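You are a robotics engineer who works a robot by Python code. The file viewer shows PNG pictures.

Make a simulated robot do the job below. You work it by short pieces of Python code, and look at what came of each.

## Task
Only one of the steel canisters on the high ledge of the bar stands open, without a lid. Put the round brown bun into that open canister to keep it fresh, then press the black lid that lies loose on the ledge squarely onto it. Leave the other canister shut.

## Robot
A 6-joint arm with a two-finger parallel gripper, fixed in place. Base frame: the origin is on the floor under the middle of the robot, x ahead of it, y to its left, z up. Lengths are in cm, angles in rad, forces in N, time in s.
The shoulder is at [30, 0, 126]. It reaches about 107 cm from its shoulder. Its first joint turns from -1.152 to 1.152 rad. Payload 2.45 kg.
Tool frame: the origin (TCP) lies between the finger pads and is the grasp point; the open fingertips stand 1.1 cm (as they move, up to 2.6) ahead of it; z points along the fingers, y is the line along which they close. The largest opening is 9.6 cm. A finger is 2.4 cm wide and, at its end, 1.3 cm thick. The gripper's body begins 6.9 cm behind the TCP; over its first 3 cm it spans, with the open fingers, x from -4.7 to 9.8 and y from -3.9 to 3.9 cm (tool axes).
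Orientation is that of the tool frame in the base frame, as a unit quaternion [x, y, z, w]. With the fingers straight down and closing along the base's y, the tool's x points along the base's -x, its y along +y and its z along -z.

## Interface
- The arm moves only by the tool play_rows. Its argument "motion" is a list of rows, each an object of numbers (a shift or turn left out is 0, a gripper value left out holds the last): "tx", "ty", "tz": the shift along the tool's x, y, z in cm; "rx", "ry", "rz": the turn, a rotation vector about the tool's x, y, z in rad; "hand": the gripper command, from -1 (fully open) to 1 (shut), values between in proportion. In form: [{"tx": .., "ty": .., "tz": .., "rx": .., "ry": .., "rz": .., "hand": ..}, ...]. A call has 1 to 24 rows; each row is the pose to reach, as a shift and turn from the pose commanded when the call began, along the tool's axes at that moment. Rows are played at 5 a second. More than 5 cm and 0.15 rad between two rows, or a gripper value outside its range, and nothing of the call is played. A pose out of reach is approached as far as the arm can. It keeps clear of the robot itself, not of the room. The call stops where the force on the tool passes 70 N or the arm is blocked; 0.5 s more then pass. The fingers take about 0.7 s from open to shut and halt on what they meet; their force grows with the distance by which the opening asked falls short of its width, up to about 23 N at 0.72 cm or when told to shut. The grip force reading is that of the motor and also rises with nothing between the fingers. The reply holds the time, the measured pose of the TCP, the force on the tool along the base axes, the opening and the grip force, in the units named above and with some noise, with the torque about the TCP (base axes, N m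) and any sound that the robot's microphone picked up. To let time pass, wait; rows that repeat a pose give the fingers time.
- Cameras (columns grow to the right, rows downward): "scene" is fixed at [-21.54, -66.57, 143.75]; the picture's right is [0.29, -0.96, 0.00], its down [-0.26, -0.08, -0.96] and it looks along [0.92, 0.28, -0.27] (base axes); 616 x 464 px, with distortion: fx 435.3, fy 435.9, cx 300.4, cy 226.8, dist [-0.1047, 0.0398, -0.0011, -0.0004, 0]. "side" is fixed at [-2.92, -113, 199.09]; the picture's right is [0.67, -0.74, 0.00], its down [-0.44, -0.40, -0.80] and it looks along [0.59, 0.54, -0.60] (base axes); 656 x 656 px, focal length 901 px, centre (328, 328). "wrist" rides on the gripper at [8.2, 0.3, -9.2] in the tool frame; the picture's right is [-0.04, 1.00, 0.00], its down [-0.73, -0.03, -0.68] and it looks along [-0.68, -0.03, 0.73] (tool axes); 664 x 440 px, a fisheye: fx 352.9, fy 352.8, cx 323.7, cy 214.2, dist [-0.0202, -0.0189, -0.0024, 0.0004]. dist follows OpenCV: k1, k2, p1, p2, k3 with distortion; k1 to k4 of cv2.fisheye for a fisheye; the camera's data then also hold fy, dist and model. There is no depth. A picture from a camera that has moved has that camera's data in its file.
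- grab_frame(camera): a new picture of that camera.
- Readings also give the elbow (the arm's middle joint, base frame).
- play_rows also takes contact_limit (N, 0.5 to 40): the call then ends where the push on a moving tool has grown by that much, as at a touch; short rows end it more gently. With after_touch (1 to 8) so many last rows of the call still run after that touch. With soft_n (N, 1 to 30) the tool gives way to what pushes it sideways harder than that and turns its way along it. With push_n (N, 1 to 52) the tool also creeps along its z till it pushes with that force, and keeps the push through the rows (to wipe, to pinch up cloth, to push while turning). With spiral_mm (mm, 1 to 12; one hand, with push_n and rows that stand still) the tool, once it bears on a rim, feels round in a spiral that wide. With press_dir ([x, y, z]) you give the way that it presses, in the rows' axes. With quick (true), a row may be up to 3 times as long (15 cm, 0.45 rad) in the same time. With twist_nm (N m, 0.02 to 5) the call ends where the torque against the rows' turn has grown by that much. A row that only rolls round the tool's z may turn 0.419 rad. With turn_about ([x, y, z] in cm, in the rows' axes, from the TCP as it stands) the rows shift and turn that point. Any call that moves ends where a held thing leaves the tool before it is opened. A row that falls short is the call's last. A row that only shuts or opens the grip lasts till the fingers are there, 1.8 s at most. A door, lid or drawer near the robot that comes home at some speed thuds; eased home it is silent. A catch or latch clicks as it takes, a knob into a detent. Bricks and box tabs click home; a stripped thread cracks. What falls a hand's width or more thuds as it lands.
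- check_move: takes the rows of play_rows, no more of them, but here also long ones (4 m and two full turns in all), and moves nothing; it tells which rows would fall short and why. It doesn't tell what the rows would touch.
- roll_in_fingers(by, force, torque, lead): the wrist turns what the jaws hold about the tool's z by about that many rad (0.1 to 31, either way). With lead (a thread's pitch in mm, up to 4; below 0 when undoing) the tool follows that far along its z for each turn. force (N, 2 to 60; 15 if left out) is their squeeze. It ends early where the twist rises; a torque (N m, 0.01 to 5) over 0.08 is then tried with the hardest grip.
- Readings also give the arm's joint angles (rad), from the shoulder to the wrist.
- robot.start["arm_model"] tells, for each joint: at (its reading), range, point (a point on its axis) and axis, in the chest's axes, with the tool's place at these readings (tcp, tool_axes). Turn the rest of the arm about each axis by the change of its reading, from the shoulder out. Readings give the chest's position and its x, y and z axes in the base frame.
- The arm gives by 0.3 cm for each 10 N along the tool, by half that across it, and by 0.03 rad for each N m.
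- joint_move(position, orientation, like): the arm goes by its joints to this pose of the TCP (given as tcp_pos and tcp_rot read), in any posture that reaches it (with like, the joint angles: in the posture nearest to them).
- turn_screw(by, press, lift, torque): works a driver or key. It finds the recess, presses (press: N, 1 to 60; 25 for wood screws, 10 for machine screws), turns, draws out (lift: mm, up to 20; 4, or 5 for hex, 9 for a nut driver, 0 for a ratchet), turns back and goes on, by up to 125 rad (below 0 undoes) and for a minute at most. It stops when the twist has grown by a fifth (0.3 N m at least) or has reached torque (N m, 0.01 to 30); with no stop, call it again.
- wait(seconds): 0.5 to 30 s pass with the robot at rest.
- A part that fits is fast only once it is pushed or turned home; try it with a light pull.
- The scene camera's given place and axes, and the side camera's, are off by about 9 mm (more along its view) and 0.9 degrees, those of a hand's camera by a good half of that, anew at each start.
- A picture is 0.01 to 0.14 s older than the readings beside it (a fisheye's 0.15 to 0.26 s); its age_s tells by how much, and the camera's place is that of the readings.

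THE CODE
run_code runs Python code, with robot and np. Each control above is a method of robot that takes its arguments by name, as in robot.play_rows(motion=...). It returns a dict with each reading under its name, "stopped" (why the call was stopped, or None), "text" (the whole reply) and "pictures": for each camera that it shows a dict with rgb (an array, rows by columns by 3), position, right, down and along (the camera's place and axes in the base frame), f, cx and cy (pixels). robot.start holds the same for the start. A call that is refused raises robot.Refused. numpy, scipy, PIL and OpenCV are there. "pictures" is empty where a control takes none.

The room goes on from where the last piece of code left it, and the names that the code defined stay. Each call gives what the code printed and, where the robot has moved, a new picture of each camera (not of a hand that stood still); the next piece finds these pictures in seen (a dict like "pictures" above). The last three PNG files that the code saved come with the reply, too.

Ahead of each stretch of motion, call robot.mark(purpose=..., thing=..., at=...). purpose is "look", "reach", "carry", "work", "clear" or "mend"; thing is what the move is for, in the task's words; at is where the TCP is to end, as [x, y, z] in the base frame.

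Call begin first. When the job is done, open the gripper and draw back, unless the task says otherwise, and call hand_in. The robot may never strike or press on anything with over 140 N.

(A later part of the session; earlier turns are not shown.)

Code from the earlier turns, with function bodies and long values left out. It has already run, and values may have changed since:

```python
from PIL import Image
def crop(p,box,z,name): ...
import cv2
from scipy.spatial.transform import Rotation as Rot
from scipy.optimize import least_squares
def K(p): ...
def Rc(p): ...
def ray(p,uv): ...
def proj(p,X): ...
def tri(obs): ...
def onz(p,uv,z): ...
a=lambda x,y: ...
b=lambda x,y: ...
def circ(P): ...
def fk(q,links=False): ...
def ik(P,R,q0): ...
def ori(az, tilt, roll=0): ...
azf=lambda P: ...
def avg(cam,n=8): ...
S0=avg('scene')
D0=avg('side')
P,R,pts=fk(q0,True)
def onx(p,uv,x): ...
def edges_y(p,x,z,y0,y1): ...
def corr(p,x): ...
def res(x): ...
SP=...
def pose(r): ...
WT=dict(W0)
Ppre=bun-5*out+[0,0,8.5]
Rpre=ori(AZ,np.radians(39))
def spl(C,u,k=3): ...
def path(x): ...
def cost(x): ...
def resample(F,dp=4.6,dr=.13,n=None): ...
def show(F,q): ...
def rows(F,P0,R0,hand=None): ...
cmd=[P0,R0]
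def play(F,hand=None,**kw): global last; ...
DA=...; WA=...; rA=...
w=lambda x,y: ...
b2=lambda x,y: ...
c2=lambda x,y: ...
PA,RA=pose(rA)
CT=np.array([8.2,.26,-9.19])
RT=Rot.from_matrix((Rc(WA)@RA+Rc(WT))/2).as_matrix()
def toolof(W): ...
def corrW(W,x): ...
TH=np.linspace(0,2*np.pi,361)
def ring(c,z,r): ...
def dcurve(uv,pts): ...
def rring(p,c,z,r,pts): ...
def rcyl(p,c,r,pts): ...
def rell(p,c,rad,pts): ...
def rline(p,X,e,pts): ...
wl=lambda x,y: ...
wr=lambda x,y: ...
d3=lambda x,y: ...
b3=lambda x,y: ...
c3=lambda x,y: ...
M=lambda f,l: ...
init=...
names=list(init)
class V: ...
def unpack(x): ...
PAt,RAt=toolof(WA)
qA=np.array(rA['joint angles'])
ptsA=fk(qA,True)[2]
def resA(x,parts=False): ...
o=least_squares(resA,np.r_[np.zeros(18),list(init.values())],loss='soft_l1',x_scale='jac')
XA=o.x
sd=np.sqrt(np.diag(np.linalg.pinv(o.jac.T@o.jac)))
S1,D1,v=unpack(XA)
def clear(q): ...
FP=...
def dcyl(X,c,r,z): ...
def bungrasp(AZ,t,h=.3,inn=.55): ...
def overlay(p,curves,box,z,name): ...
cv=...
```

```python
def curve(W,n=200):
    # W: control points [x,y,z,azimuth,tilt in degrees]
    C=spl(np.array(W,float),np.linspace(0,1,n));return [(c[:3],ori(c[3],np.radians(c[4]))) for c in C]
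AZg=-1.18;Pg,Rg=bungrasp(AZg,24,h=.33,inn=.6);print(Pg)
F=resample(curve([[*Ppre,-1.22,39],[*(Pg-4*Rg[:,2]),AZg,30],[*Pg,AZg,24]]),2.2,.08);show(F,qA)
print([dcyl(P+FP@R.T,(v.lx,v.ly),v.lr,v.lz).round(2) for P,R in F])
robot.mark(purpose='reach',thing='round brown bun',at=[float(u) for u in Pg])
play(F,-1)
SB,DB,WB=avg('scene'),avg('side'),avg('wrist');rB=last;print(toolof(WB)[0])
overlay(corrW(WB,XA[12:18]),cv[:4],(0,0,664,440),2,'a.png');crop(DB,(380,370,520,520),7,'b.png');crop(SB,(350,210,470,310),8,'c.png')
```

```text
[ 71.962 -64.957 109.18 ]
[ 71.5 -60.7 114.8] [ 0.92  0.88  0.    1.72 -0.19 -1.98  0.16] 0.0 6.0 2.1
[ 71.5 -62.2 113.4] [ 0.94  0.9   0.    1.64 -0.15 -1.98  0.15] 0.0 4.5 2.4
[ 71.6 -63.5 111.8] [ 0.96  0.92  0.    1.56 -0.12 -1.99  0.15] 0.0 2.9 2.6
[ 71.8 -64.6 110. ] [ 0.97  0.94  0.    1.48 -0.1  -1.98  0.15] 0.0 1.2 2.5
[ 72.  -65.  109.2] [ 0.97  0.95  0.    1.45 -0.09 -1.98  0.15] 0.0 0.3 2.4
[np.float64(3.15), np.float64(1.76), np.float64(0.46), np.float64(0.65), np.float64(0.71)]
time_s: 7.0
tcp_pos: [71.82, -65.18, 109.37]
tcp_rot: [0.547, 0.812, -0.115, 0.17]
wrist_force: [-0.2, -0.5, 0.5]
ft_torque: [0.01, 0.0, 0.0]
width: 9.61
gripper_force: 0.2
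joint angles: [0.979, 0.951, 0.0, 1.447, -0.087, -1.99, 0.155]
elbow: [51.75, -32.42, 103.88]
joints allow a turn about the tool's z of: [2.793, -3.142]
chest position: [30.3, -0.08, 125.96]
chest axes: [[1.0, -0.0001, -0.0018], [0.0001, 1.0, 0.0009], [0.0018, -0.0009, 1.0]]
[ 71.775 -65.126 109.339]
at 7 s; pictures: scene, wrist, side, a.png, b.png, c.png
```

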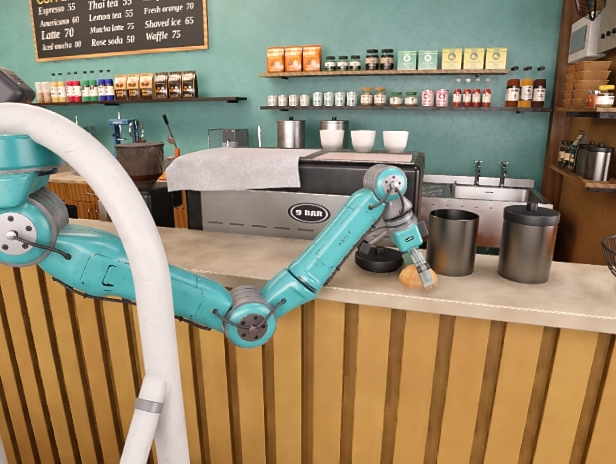

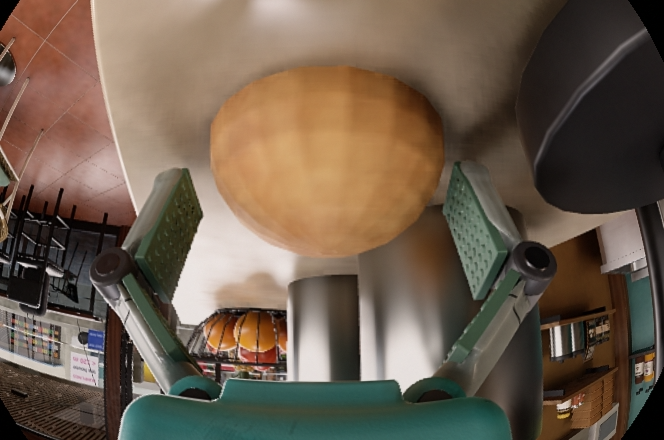

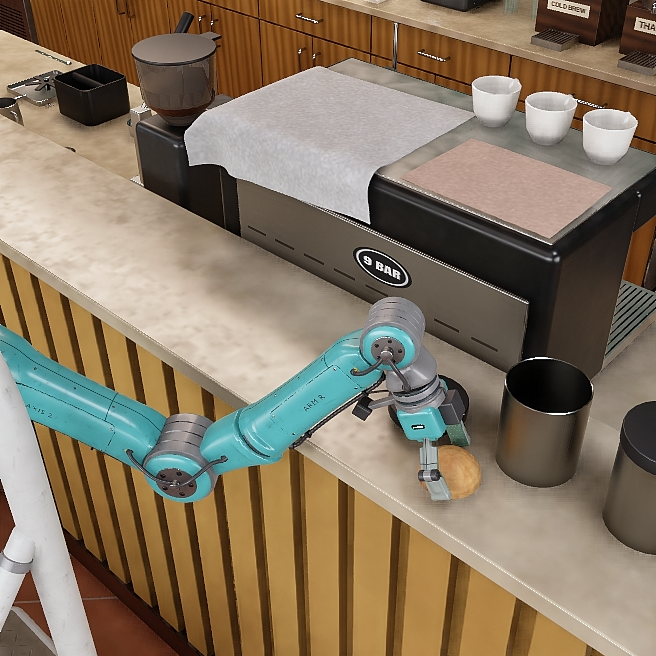

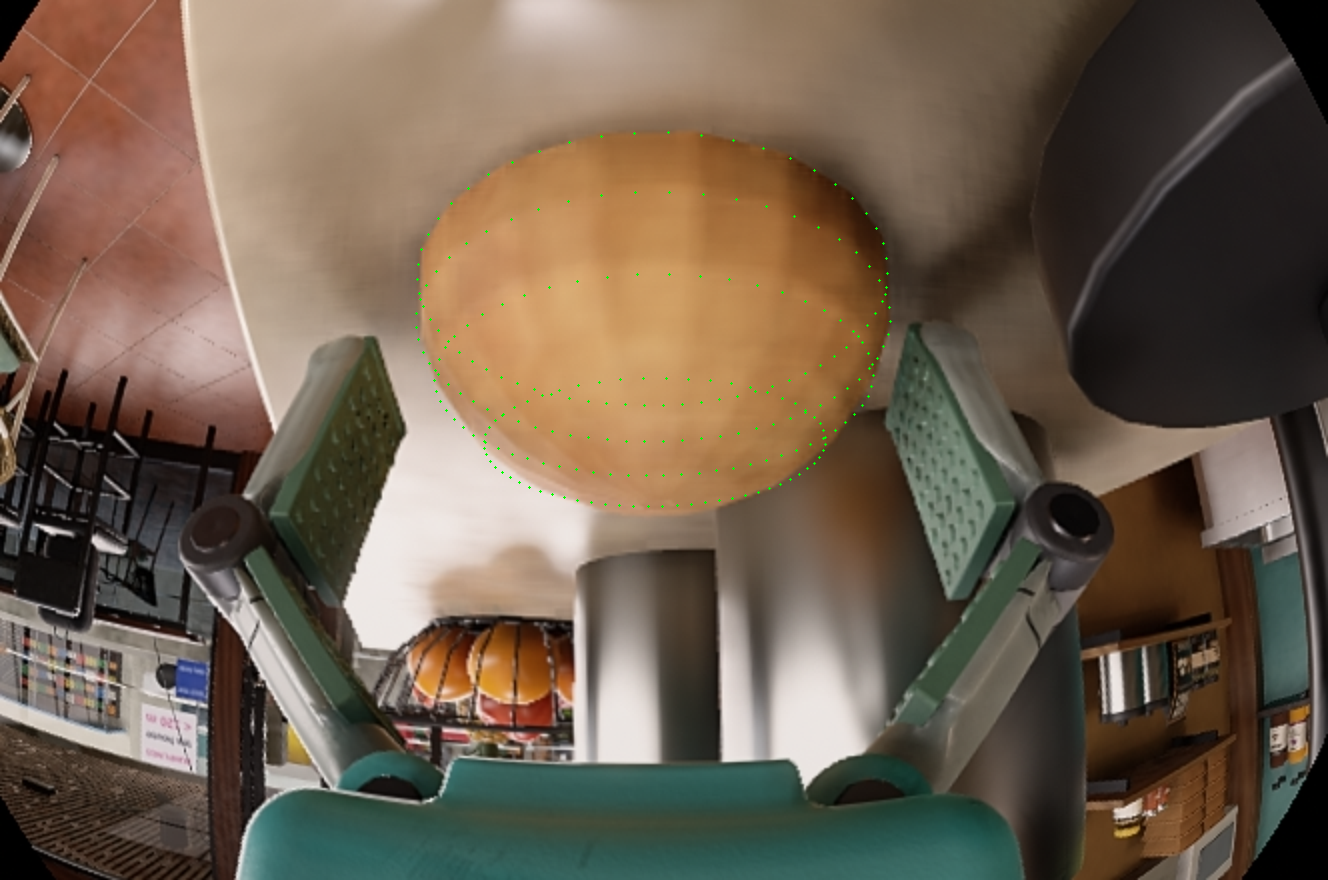

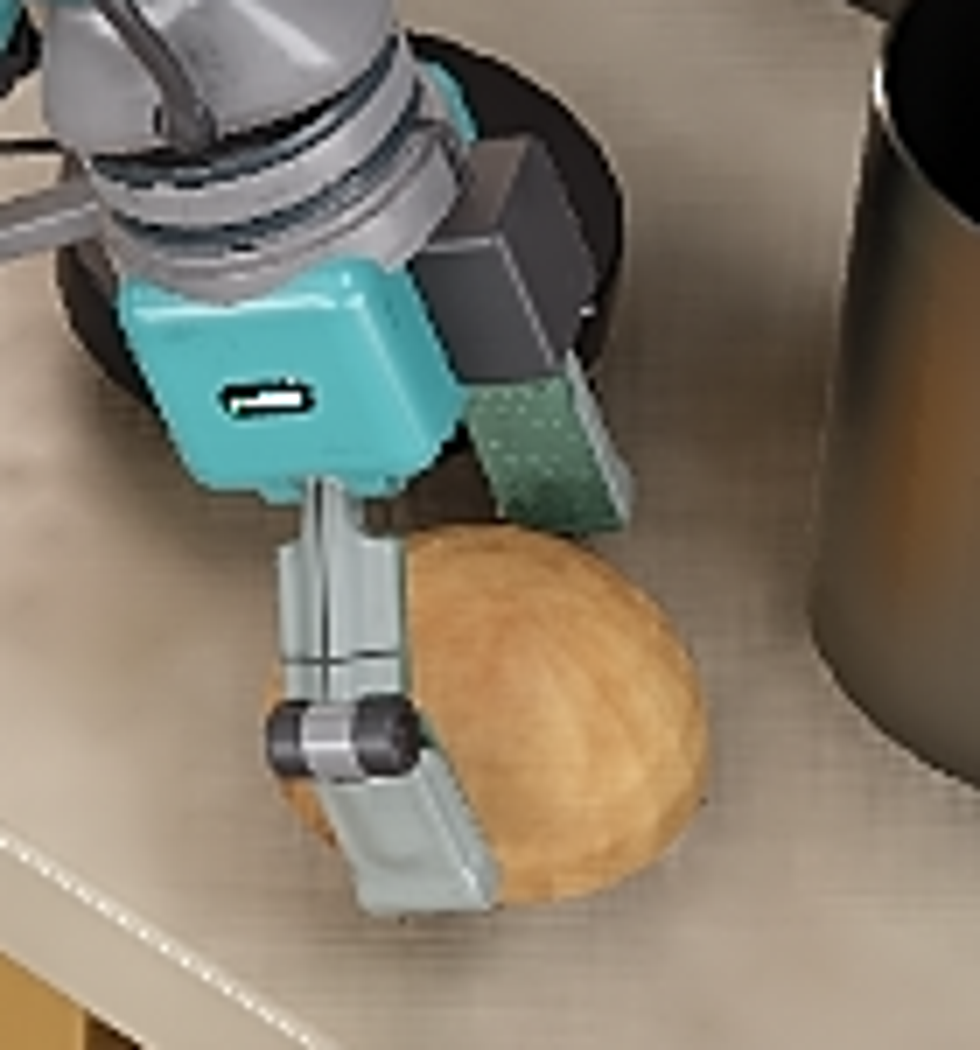

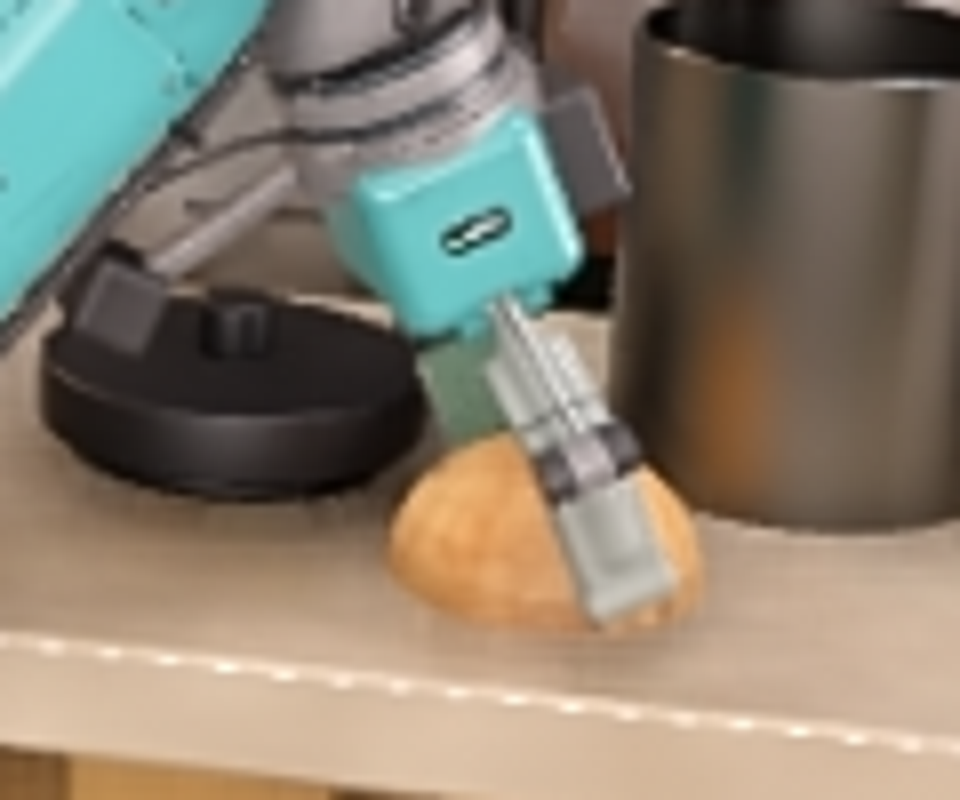

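```python
H=lambda wd:1-2*wd/9.6
Pg2=Pg+.18*Rg[:,1]+[0,0,-.17]
robot.mark(purpose='reach',thing='round brown bun',at=[float(u) for u in Pg2])
play([(Pg2,Rg)]*2,H(8.2))
WC=avg('wrist',4);print(toolof(WC)[0]);crop(WC,(0,0,664,440),2,'a.png');crop(avg('scene',4),(350,210,470,310),8,'c.png')
```

```text
time_s: 7.7
tcp_pos: [72.0, -65.04, 109.1]
tcp_rot: [0.546, 0.811, -0.117, 0.173]
wrist_force: [0.2, -0.4, 0.0]
ft_torque: [-0.02, 0.02, -0.03]
width: 8.23
gripper_force: 0.1
joint angles: [0.976, 0.946, 0.0, 1.45, -0.091, -1.979, 0.155]
elbow: [51.56, -31.83, 103.16]
joints allow a turn about the tool's z of: [2.793, -3.142]
chest position: [30.3, -0.08, 125.96]
chest axes: [[1.0, 0.0, -0.0018], [0.0, 1.0, 0.0009], [0.0018, -0.0009, 1.0]]
[ 72.04  -65.07  109.222]
at 8 s; pictures: scene, wrist, side, a.png, c.png
```

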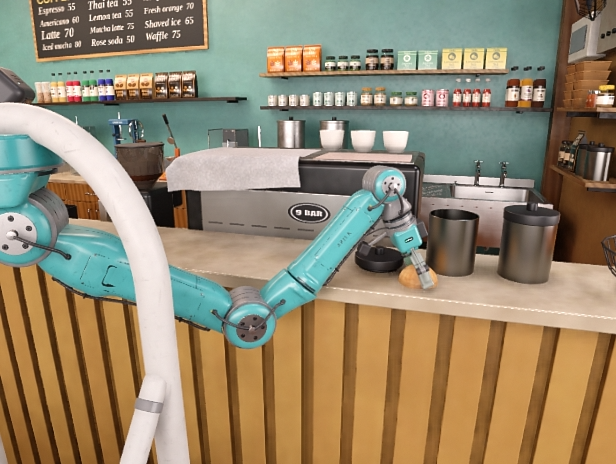

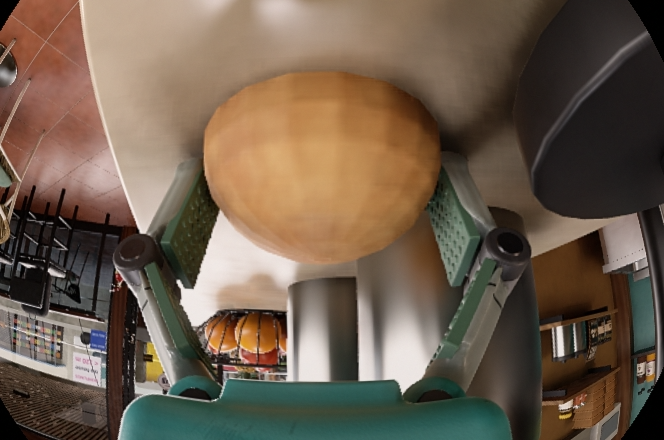

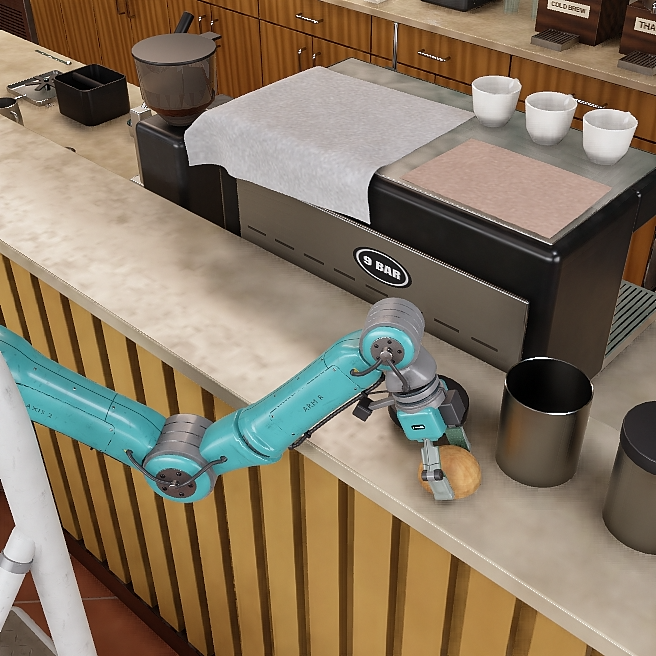

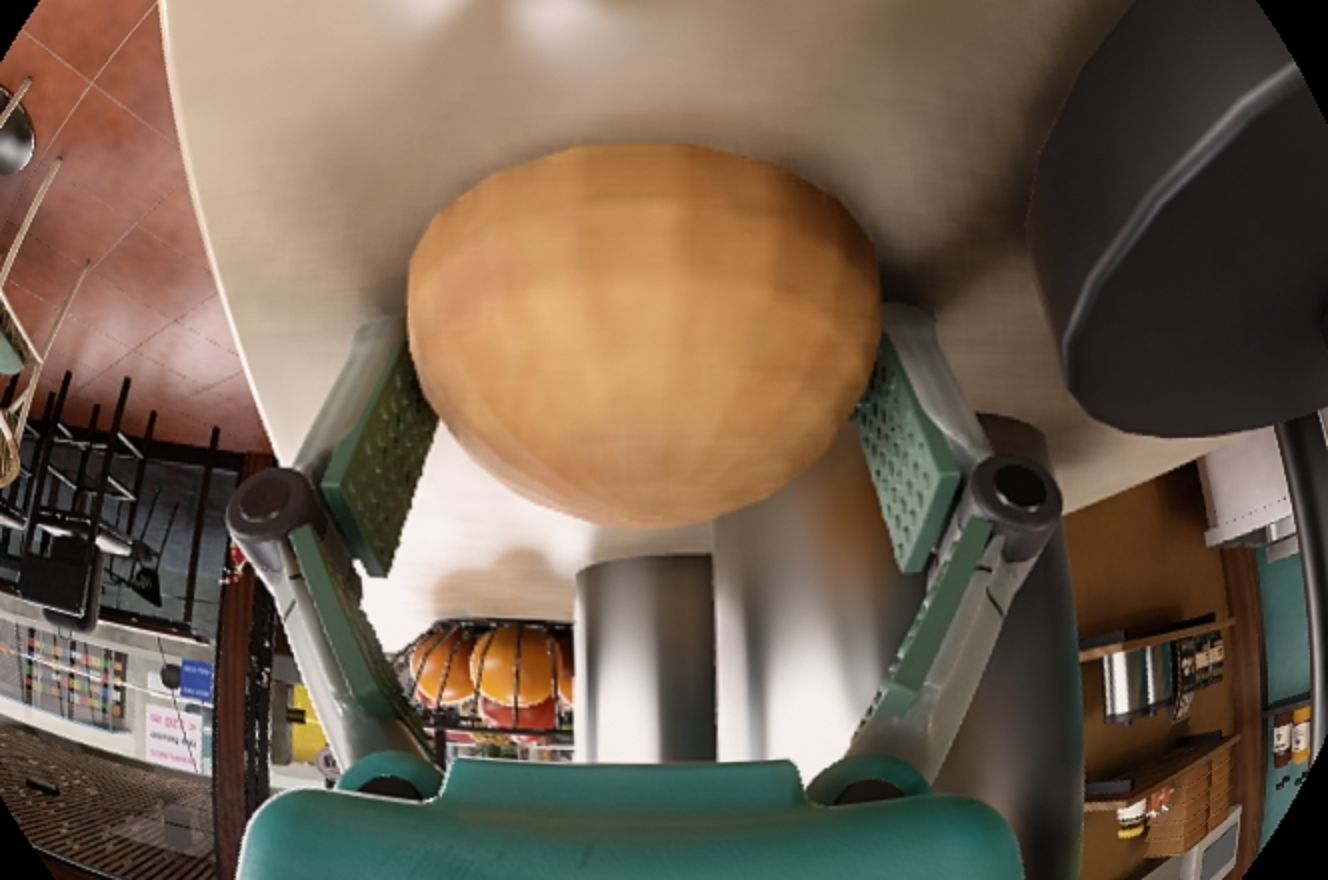

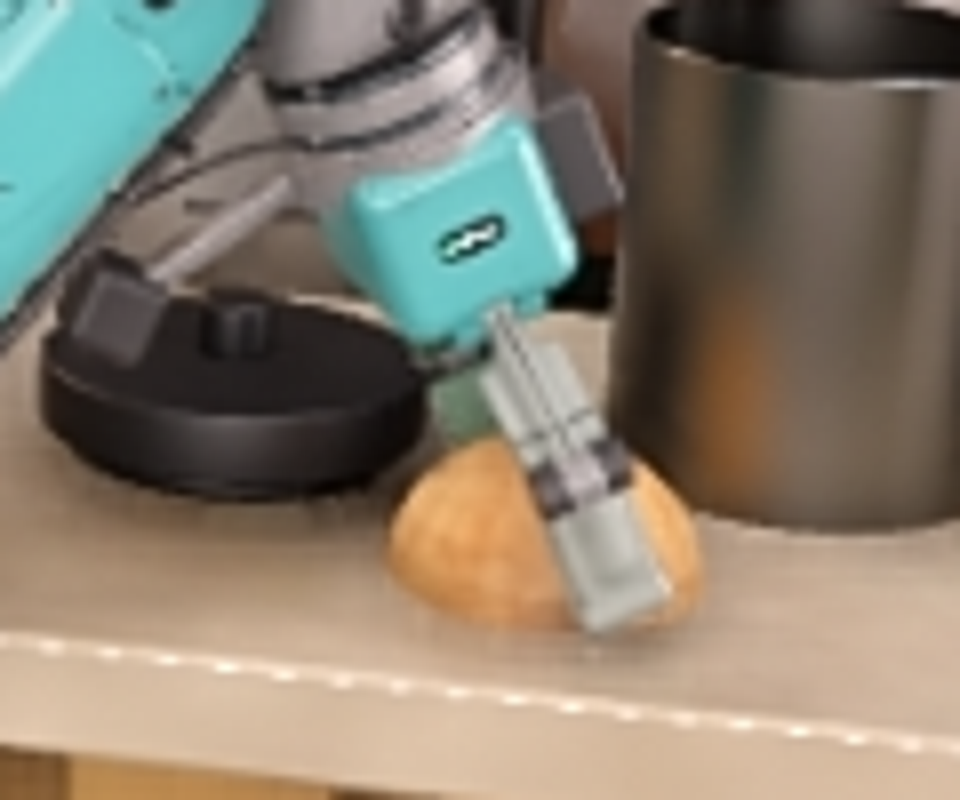

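```python
play([(Pg2,Rg)]*2,H(7.4))
WC=avg('wrist',4);print(toolof(WC)[0]);crop(WC,(0,0,664,440),2,'a.png');crop(avg('scene',4),(350,210,470,310),8,'c.png')
```

```text
time_s: 8.7
tcp_pos: [71.94, -64.91, 109.29]
tcp_rot: [0.546, 0.811, -0.117, 0.173]
wrist_force: [-0.9, 0.4, 3.0]
mean force: [-0.25, 0.1, 1.08]
ft_torque: [-0.01, -0.03, -0.01]
width: 7.48
gripper_force: 1.7
joint angles: [0.974, 0.946, 0.0, 1.454, -0.093, -1.984, 0.155]
elbow: [51.56, -31.83, 103.16]
joints allow a turn about the tool's z of: [2.793, -3.142]
chest position: [30.29, -0.07, 125.96]
chest axes: [[1.0, 0.0, -0.0017], [0.0, 1.0, 0.0009], [0.0017, -0.0009, 1.0]]
[ 71.967 -64.961 109.361]
at 9 s; pictures: scene, wrist, side, a.png, c.png
```

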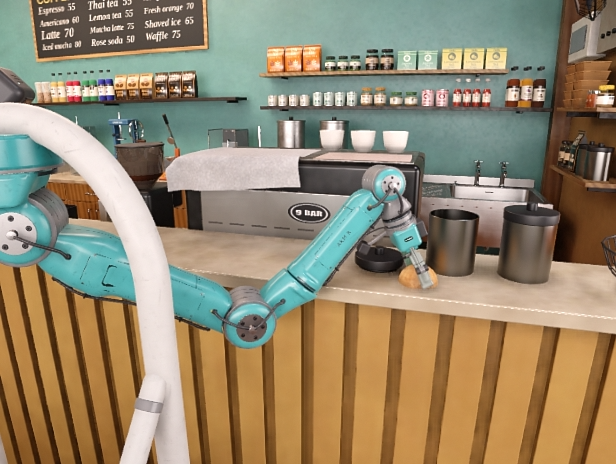

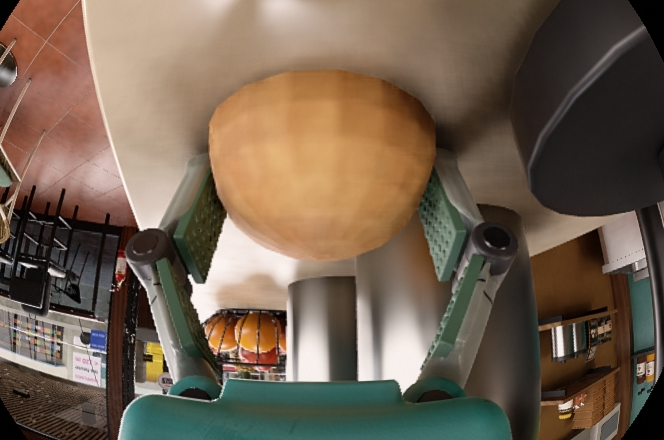

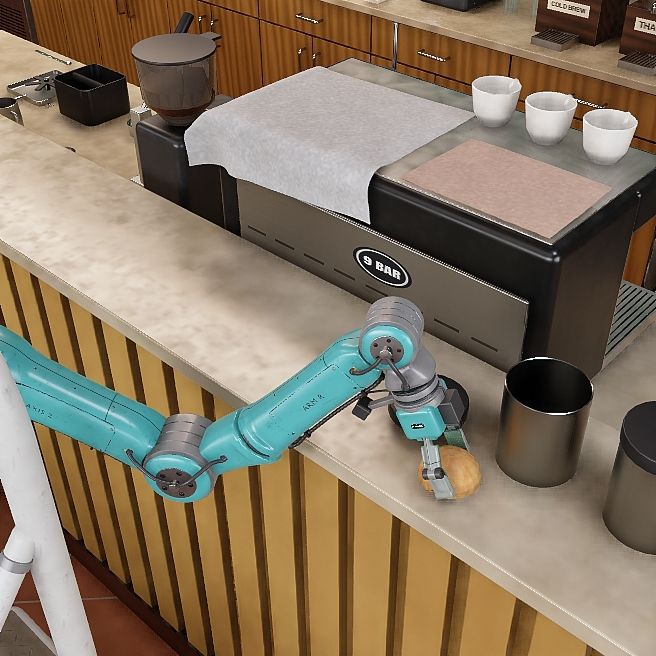

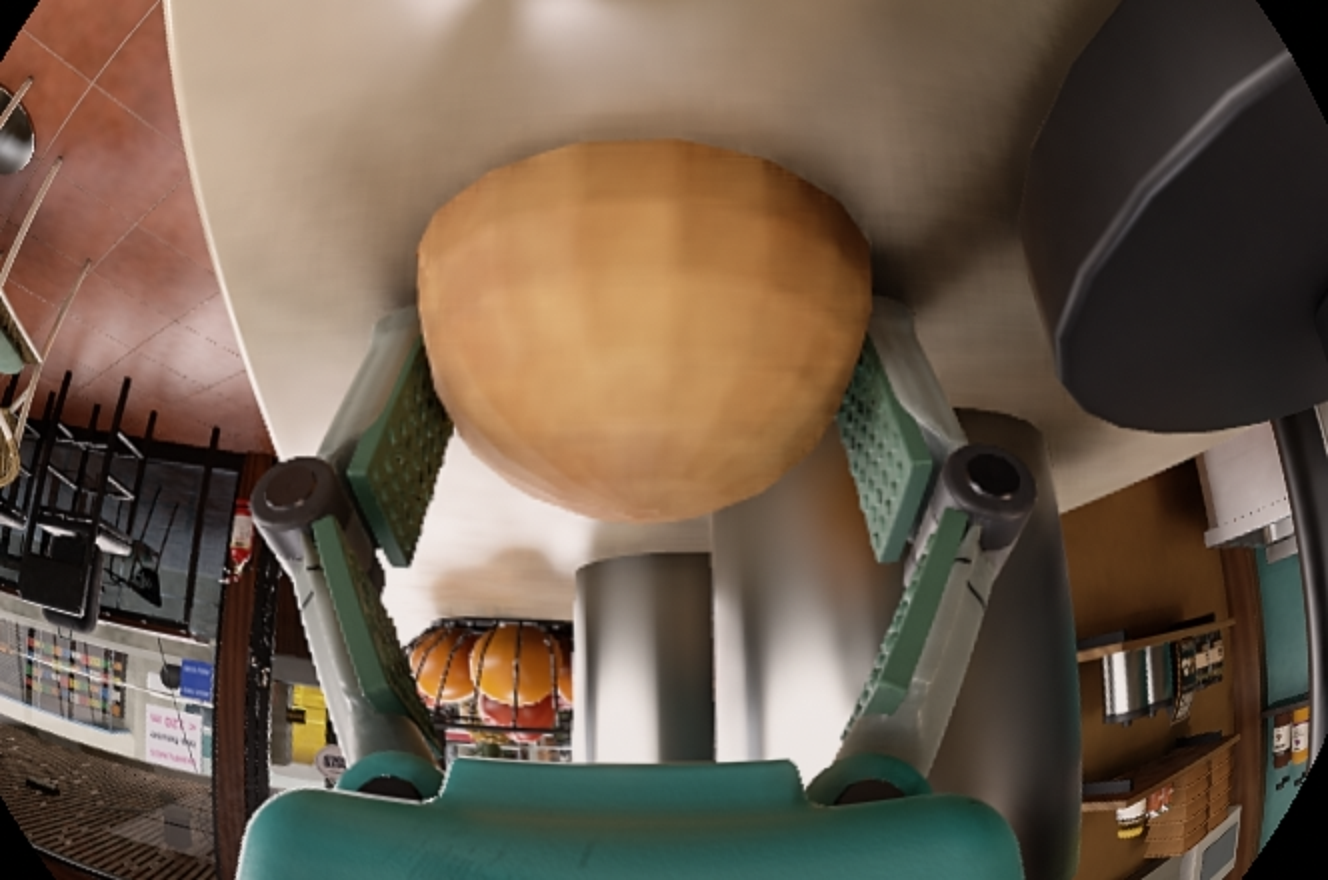

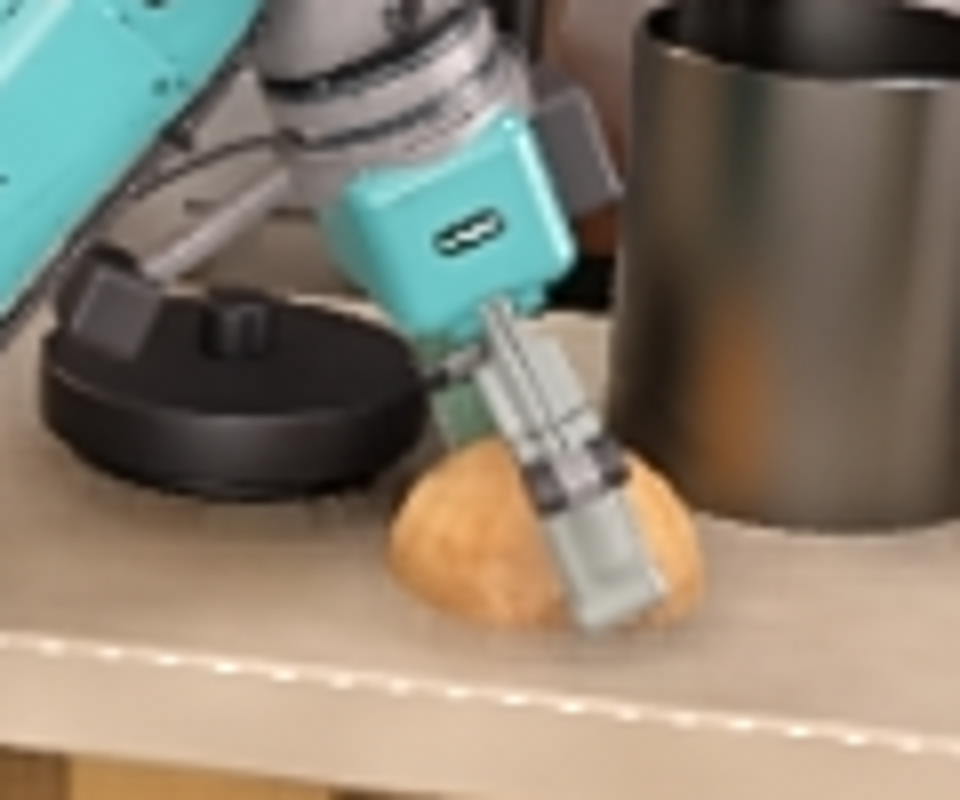

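```python
PC,RC=toolof(WC);bunT=RC.T@(np.array([v.bx,v.by,v.ez])-PC);print(bunT)
BR=(ring((v.bx,v.by),v.ez,4.4)[::15]-PC)@RC
can=np.array([v.cx,v.cy]);AZc=-1.0;oc=np.array([np.cos(AZc),np.sin(AZc)])
Ph=np.r_[can+.35*oc,124.0]
F=resample(curve([[*Pg2,AZg,24],[72.1,-65.2,117,-1.15,32],[72.6,-65.6,125.5,-1.08,38.5],[79,-69.6,126.3,-1.02,31],[*(Ph[:2]-.3*oc),125.5,AZc,24],[*Ph,AZc,22.5]]),2.2,.06)
show(F,np.array(last['joint angles']))
FPc=FP.copy();FPc[:,1]-=np.sign(FP[:,1])*1.2;FPc[:,2]+=.8
cl=[dcyl(P+np.vstack([FPc,BR])@R.T,can,v.cr,v.cz).round(1) for P,R in F];print(cl)
F=[(Pg2,Rg)]+F
c=robot.check_move(motion=rows(F,*cmd))['text'];print(c)
if c.startswith('every') and min(cl)>.8:
    robot.mark(purpose='carry',thing='round brown bun',at=[float(u) for u in Ph])
    play(F,H(7.05))
    SD,DD,WD=avg('scene'),avg('side'),avg('wrist');rD=last;print(toolof(WD)[0])
    overlay(corrW(WD,XA[12:18]),[ring(can,v.cz,v.cr)[::4]],(0,0,664,440),2,'a.png');crop(DD,(480,280,620,430),7,'b.png');crop(SD,(400,150,510,240),8,'c.png')
```

```text
[ 0.825 -0.003  2.158]
[ 72.1 -64.9 110.2] [ 0.97  0.95  0.    1.46 -0.09 -1.98  0.15] 0.0 1.3 2.5
[ 72.1 -65.  112.3] [ 0.97  0.97  0.    1.48 -0.1  -1.98  0.14] 0.0 3.5 3.1
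[ 72.2 -65.1 114.4] [ 0.97  0.99  0.    1.49 -0.1  -1.98  0.12] 0.0 5.6 3.6
[ 72.3 -65.2 116.6] [ 0.97  1.01  0.    1.5  -0.1  -1.98  0.11] 0.0 7.7 4.2
[ 72.4 -65.4 118.7] [ 0.97  1.04  0.    1.51 -0.09 -1.98  0.1 ] 0.0 9.8 4.4
[ 72.7 -65.6 120.8] [ 0.97  1.07  0.    1.5  -0.09 -1.97  0.08] 0.0 11.9 4.2
[ 73.2 -66.  122.8] [ 0.97  1.1   0.    1.48 -0.08 -1.97  0.07] 0.0 14.0 4.1
[ 74.3 -66.6 124.5] [ 0.97  1.15  0.    1.42 -0.07 -1.95  0.06] 0.0 15.7 4.3
[ 75.8 -67.6 125.6] [ 0.96  1.21  0.    1.32 -0.05 -1.93  0.06] 0.0 16.7 5.0
[ 77.6 -68.7 125.9] [ 0.95  1.27  0.    1.19 -0.05 -1.9   0.05] 0.0 17.1 6.3
[ 79.4 -69.8 125.9] [ 0.95  1.33  0.    1.04 -0.04 -1.86  0.06] 0.0 17.1 8.3
[ 81.2 -71.  125.7] [ 0.94  1.42  0.    0.86 -0.03 -1.8   0.06] 0.0 16.8 11.3
[ 82.8 -72.  124.8] [ 0.93  1.52  0.    0.61 -0.03 -1.71  0.06] 0.0 16.0 15.5
[ 83.2 -72.3 124. ] [ 0.93  1.55  0.    0.52 -0.03 -1.68  0.06] 0.0 15.1 16.9
[np.float64(2.7), np.float64(2.6), np.float64(2.4), np.float64(2.2), np.float64(2.0), np.float64(1.6), np.float64(1.2), np.float64(2.3), np.float64(2.9), np.float64(3.1), np.float64(2.9), np.float64(2.6), np.float64(2.0), np.float64(1.0)]
every row is in reach
time_s: 13.4
tcp_pos: [83.12, -72.46, 124.16]
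tcp_rot: [0.47, 0.861, -0.093, 0.171]
wrist_force: [0.3, 0.0, -1.0]
ft_torque: [0.03, 0.01, 0.02]
width: 6.89
gripper_force: 0.6
joint angles: [0.934, 1.55, 0.0, 0.534, -0.024, -1.689, 0.059]
elbow: [56.32, -35.77, 129.15]
joints allow a turn about the tool's z of: [2.793, -2.967]
chest position: [30.31, -0.1, 125.96]
chest axes: [[1.0, 0.0, -0.0019], [0.0, 1.0, 0.0011], [0.0019, -0.0011, 1.0]]
[ 83.112 -72.407 124.298]
at 14 s; pictures: scene, wrist, side, a.png, b.png, c.png
```

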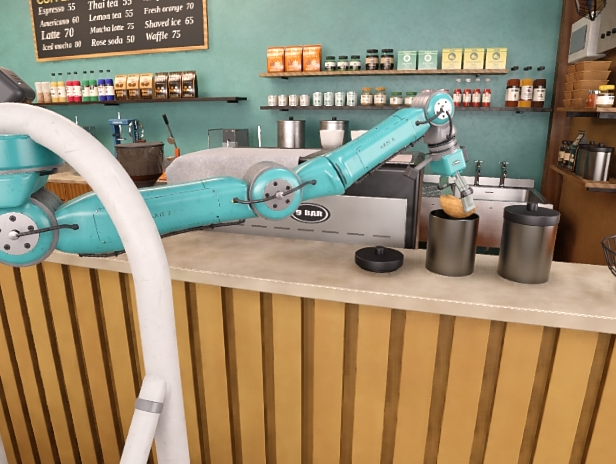

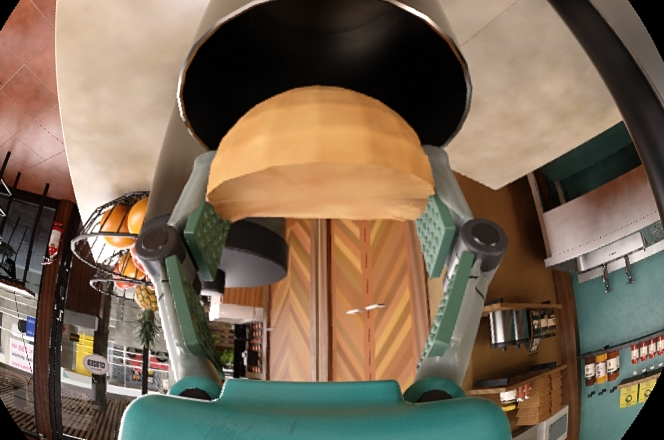

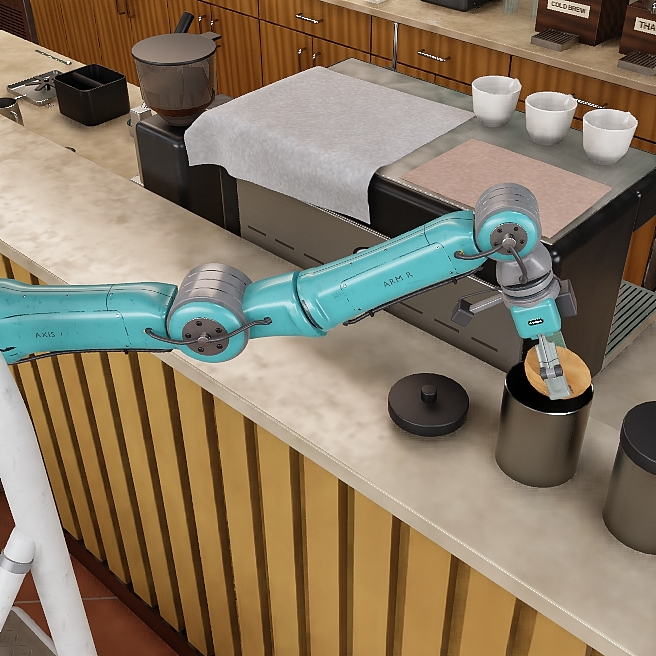

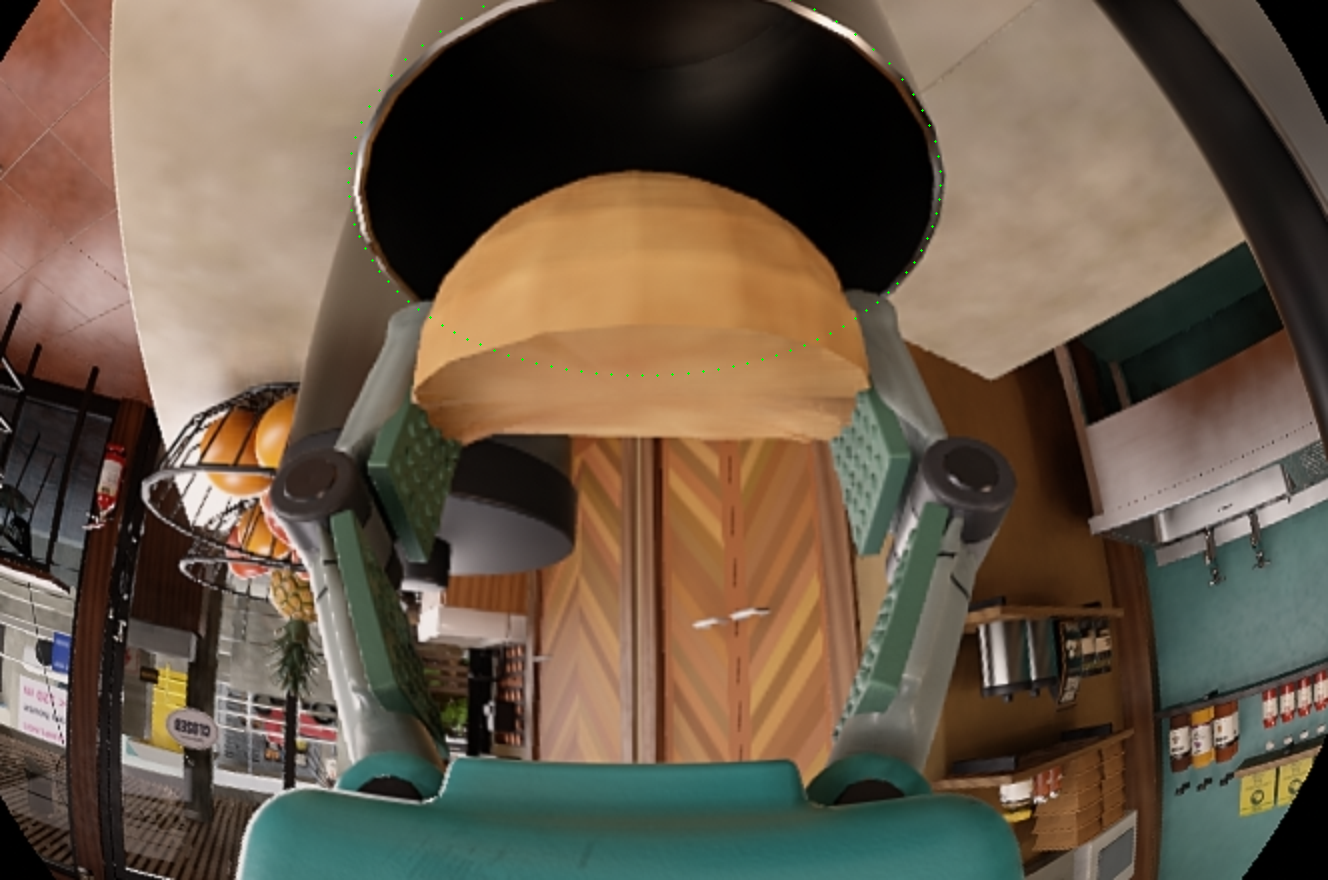

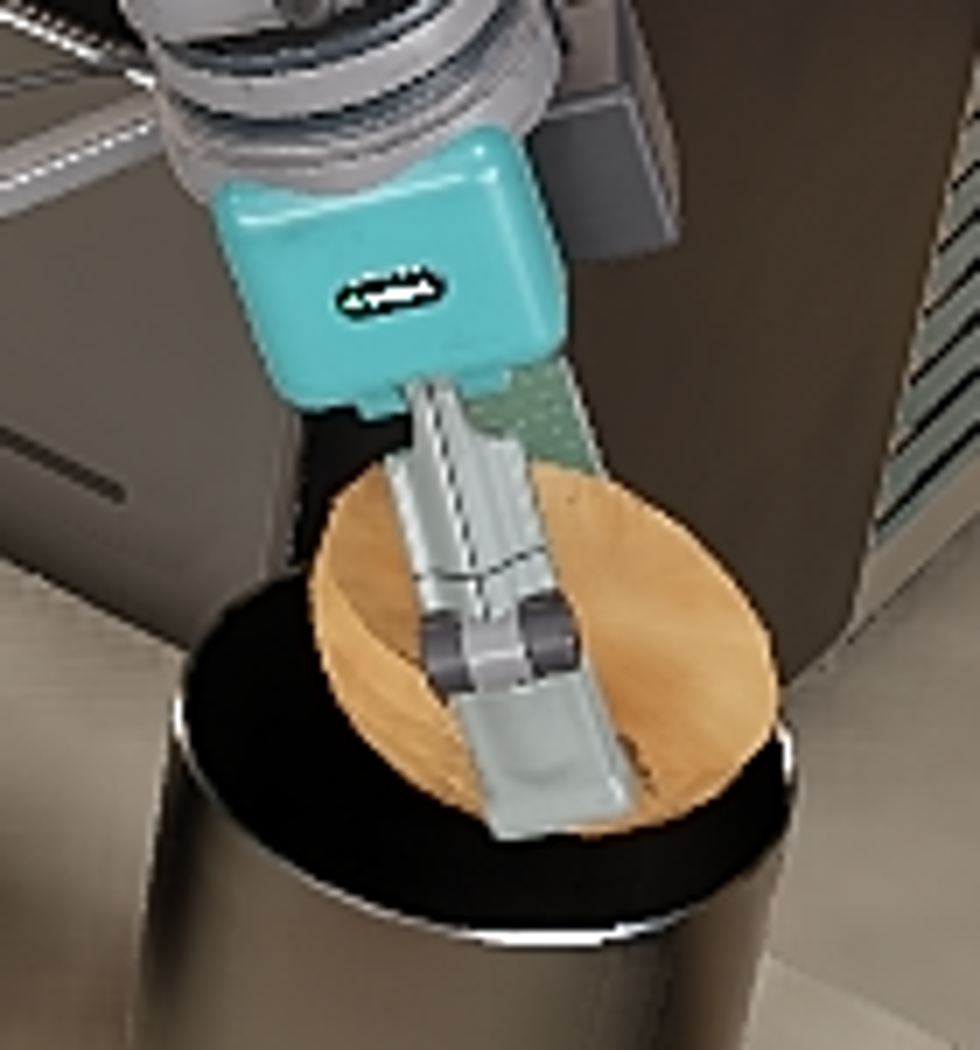

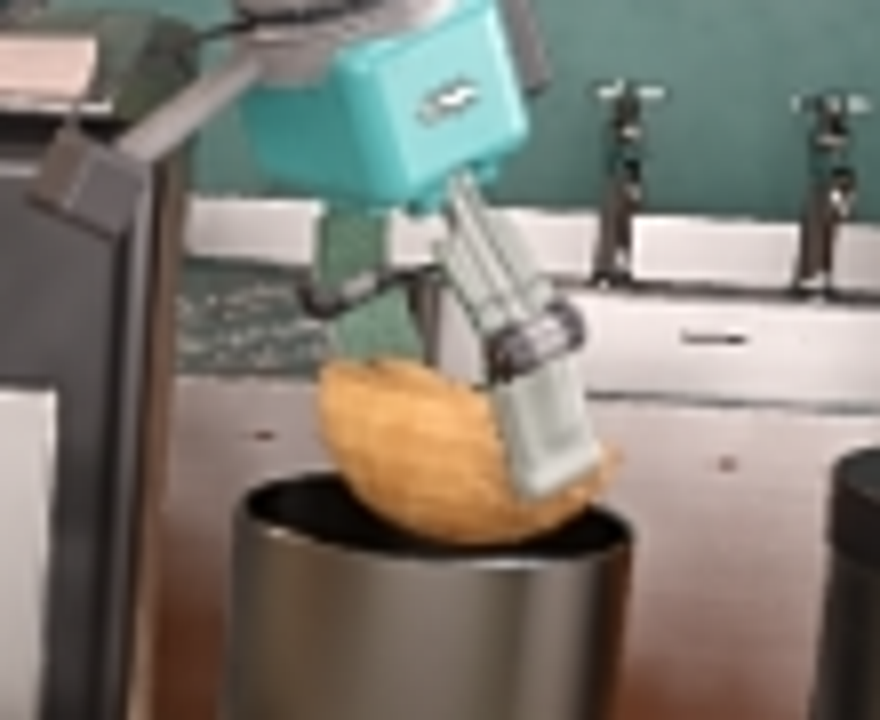

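```python
def shift(p,q,box):
    g=lambda u:u['rgb'][box[1]:box[3],box[0]:box[2]].astype(np.float32).mean(2)
    return cv2.findTransformECC(g(p),g(q),np.eye(2,3,dtype=np.float32),cv2.MOTION_TRANSLATION,(3,100,1e-6),None,3)[1][:,2]
print('can side',shift(D0,DD,(490,440,590,495)),'scene',shift(S0,SD,(440,230,486,280)),'lid',shift(D0,DD,(385,368,475,438)),'other',shift(D0,DD,(598,400,656,556)))
Wd=corrW(WD,XA[12:18]);PD,RD=toolof(WD)
print('outer',circ(onz(Wd,M(w,[(412,300),(370,250),(355,190),(372,118),(420,57),(505,4),(800,3),(870,42),(922,105),(944,175),(930,240),(888,291)]),v.cz)))
print('inner',circ(onz(Wd,M(w,[(420,298),(378,248),(365,190),(381,122),(428,64),(510,13),(795,11),(864,50),(914,110),(935,175),(922,238),(880,290)]),v.cz)))
Wt=dict(Wd);Wt['position']=RD.T@(Wd['position']-PD)
for k in ['right','down','along']: Wt[k]=RD.T@Wd[k]
print(onx(Wt,M(w,[(392,316),(386,345),(336,448),(271,495),(892,305),(900,335),(948,436),(1017,482),(425,302),(857,290)]),1.15))
crop(WD,(160,0,490,170),4,'a.png')
Image.fromarray(np.clip(128+2*(DD['rgb'].astype(int)-D0['rgb']),0,255).astype(np.uint8)).crop((370,330,656,580)).resize((858,750)).save('b.png')
```

```text
can side [0.098 0.056] scene [-0.02  -0.006] lid [ 0.119 -0.085] other [0.018 0.007]
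outer (array([ 83.054, -71.964]), np.float64(5.703740211385437), np.float64(0.03636633236923619))
inner (array([ 83.044, -71.933]), np.float64(5.506384785203196), np.float64(0.03684739480860861))
[[ 1.15  -4.719  1.745]
 [ 1.15  -4.543  0.797]
 [ 1.15  -4.606 -1.837]
 [ 1.15  -5.417 -2.824]
 [ 1.15   4.681  1.711]
 [ 1.15   4.561  0.747]
 [ 1.15   4.634 -1.819]
 [ 1.15   5.462 -2.803]
 [ 1.15  -4.15   2.167]
 [ 1.15   4.112  2.217]]
at 14 s; pictures: a.png, b.png
```

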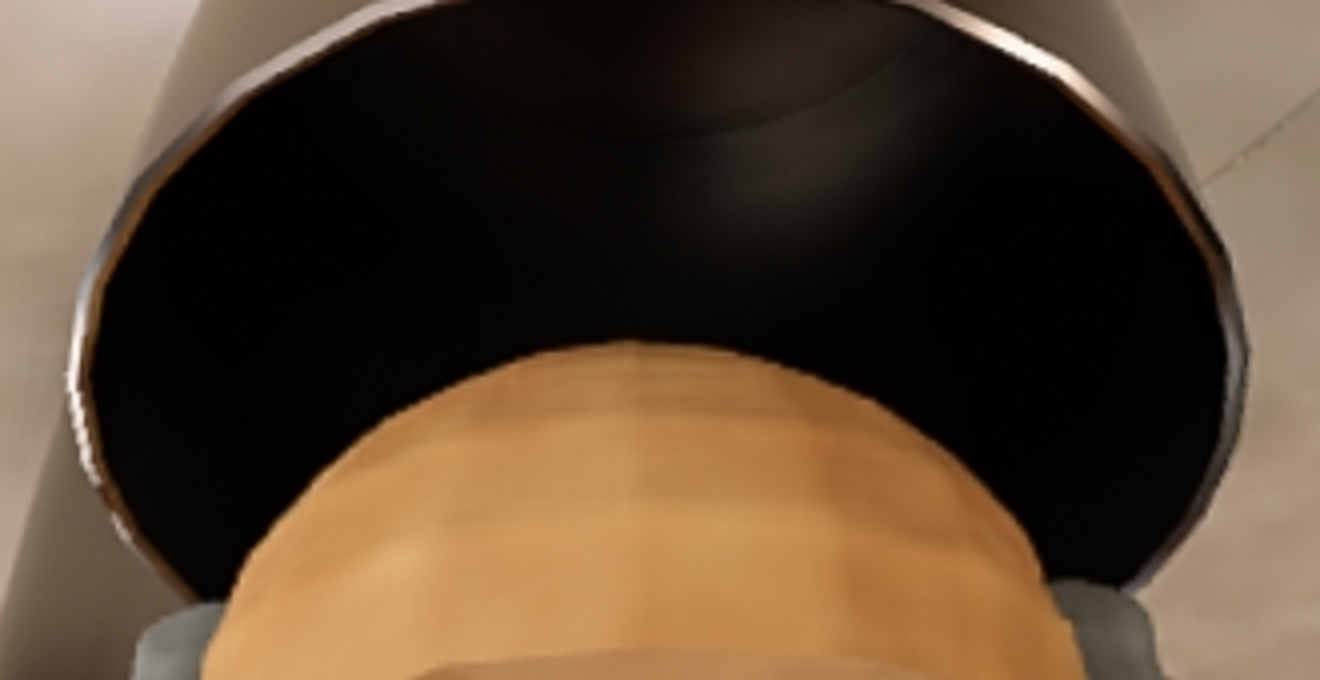

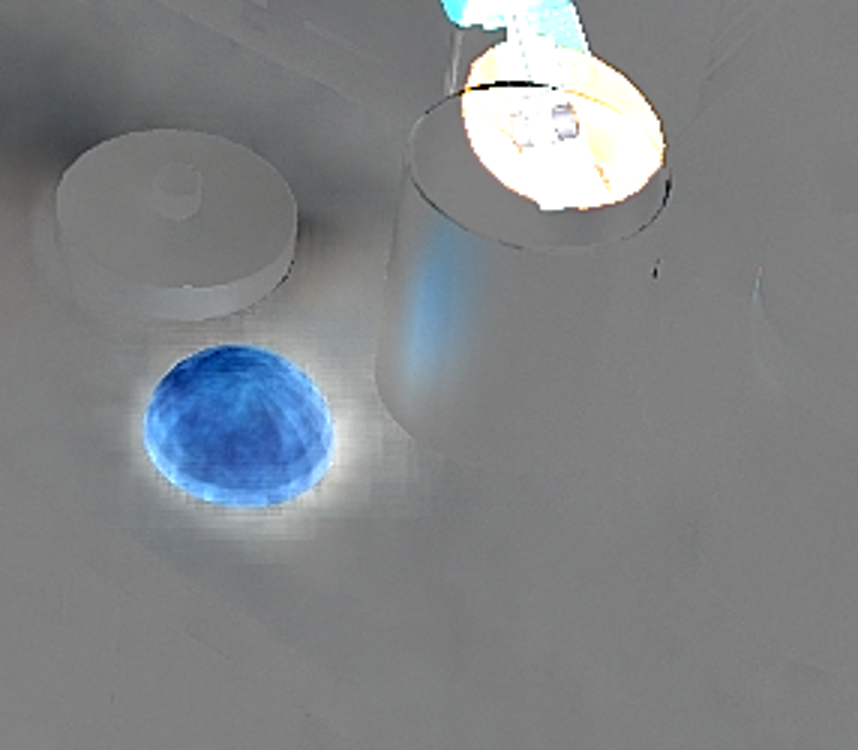

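```python
can=np.array([83.03,-71.97]);off=PD-cmd[0];print(off)
Pi=np.r_[can-.35*oc,120.1]-off
F=resample(curve([[*cmd[0],AZc,22.5],[*(Pi+[0,0,2]),AZc,20.5],[*Pi,AZc,19]]),1.1,.05);show(F,np.array(last['joint angles']))
c=robot.check_move(motion=rows(F,*cmd))['text'];print(c)
if c.startswith('every'):
    robot.mark(purpose='carry',thing='round brown bun',at=[float(u) for u in Pi])
    r=play(F)
    if r['stopped'] is None and np.linalg.norm(r['wrist_force'])<3:
        robot.mark(purpose='clear',thing='round brown bun',at=[float(u) for u in Pi])
        play([tuple(cmd)]*3,H(8.2))
    SE,DE,WE=avg('scene',4),avg('side',4),avg('wrist',4);print(toolof(WE)[0])
    overlay(corrW(WE,XA[12:18]),[ring(can,v.cz,v.cr)[::4]],(0,0,664,440),2,'a.png');crop(DE,(480,280,620,430),7,'b.png')
```

```text
[-0.06  -0.099  0.298]
[ 83.1 -72.1 123.4] [ 0.93  1.54  0.    0.53 -0.03 -1.69  0.06] 0.0 14.6 16.4
[ 83.  -71.9 122.4] [ 0.93  1.52  0.    0.55 -0.03 -1.7   0.06] 0.0 13.6 15.5
[ 82.9 -71.7 121.4] [ 0.93  1.5   0.    0.56 -0.02 -1.71  0.06] 0.0 12.5 14.9
[ 82.9 -71.6 120.3] [ 0.93  1.49  0.    0.56 -0.02 -1.71  0.06] 0.0 11.4 14.4
[ 82.9 -71.6 119.8] [ 0.93  1.49  0.    0.55 -0.02 -1.71  0.06] 0.0 11.0 14.3
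every row is in reach
time_s: 14.8
tcp_pos: [82.77, -71.6, 119.97]
tcp_rot: [0.473, 0.866, -0.079, 0.144]
wrist_force: [-0.4, 0.4, 0.4]
ft_torque: [-0.02, 0.02, -0.02]
width: 6.89
gripper_force: 0.0
joint angles: [0.932, 1.482, 0.0, 0.583, -0.024, -1.731, 0.061]
elbow: [56.76, -35.72, 125.8]
joints allow a turn about the tool's z of: [2.793, -2.967]
chest position: [30.31, -0.1, 125.96]
chest axes: [[1.0, 0.0, -0.0019], [0.0, 1.0, 0.0011], [0.0019, -0.0011, 1.0]]
time_s: 16.7
tcp_pos: [82.68, -71.75, 119.74]
tcp_rot: [0.473, 0.866, -0.079, 0.144]
wrist_force: [-0.2, -0.4, -2.2]
mean force: [-0.07, -0.28, -2.14]
ft_torque: [-0.09, -0.01, -0.01]
width: 7.86
gripper_force: 0.1
joint angles: [0.932, 1.482, 0.0, 0.578, -0.024, -1.728, 0.061]
elbow: [56.76, -35.72, 125.8]
joints allow a turn about the tool's z of: [2.793, -2.967]
chest position: [30.32, -0.11, 125.95]
chest axes: [[1.0, 0.0, -0.002], [0.0, 1.0, 0.0012], [0.002, -0.0012, 1.0]]
[ 82.742 -71.695 119.811]
at 17 s; pictures: scene, wrist, side, a.png, b.png
```

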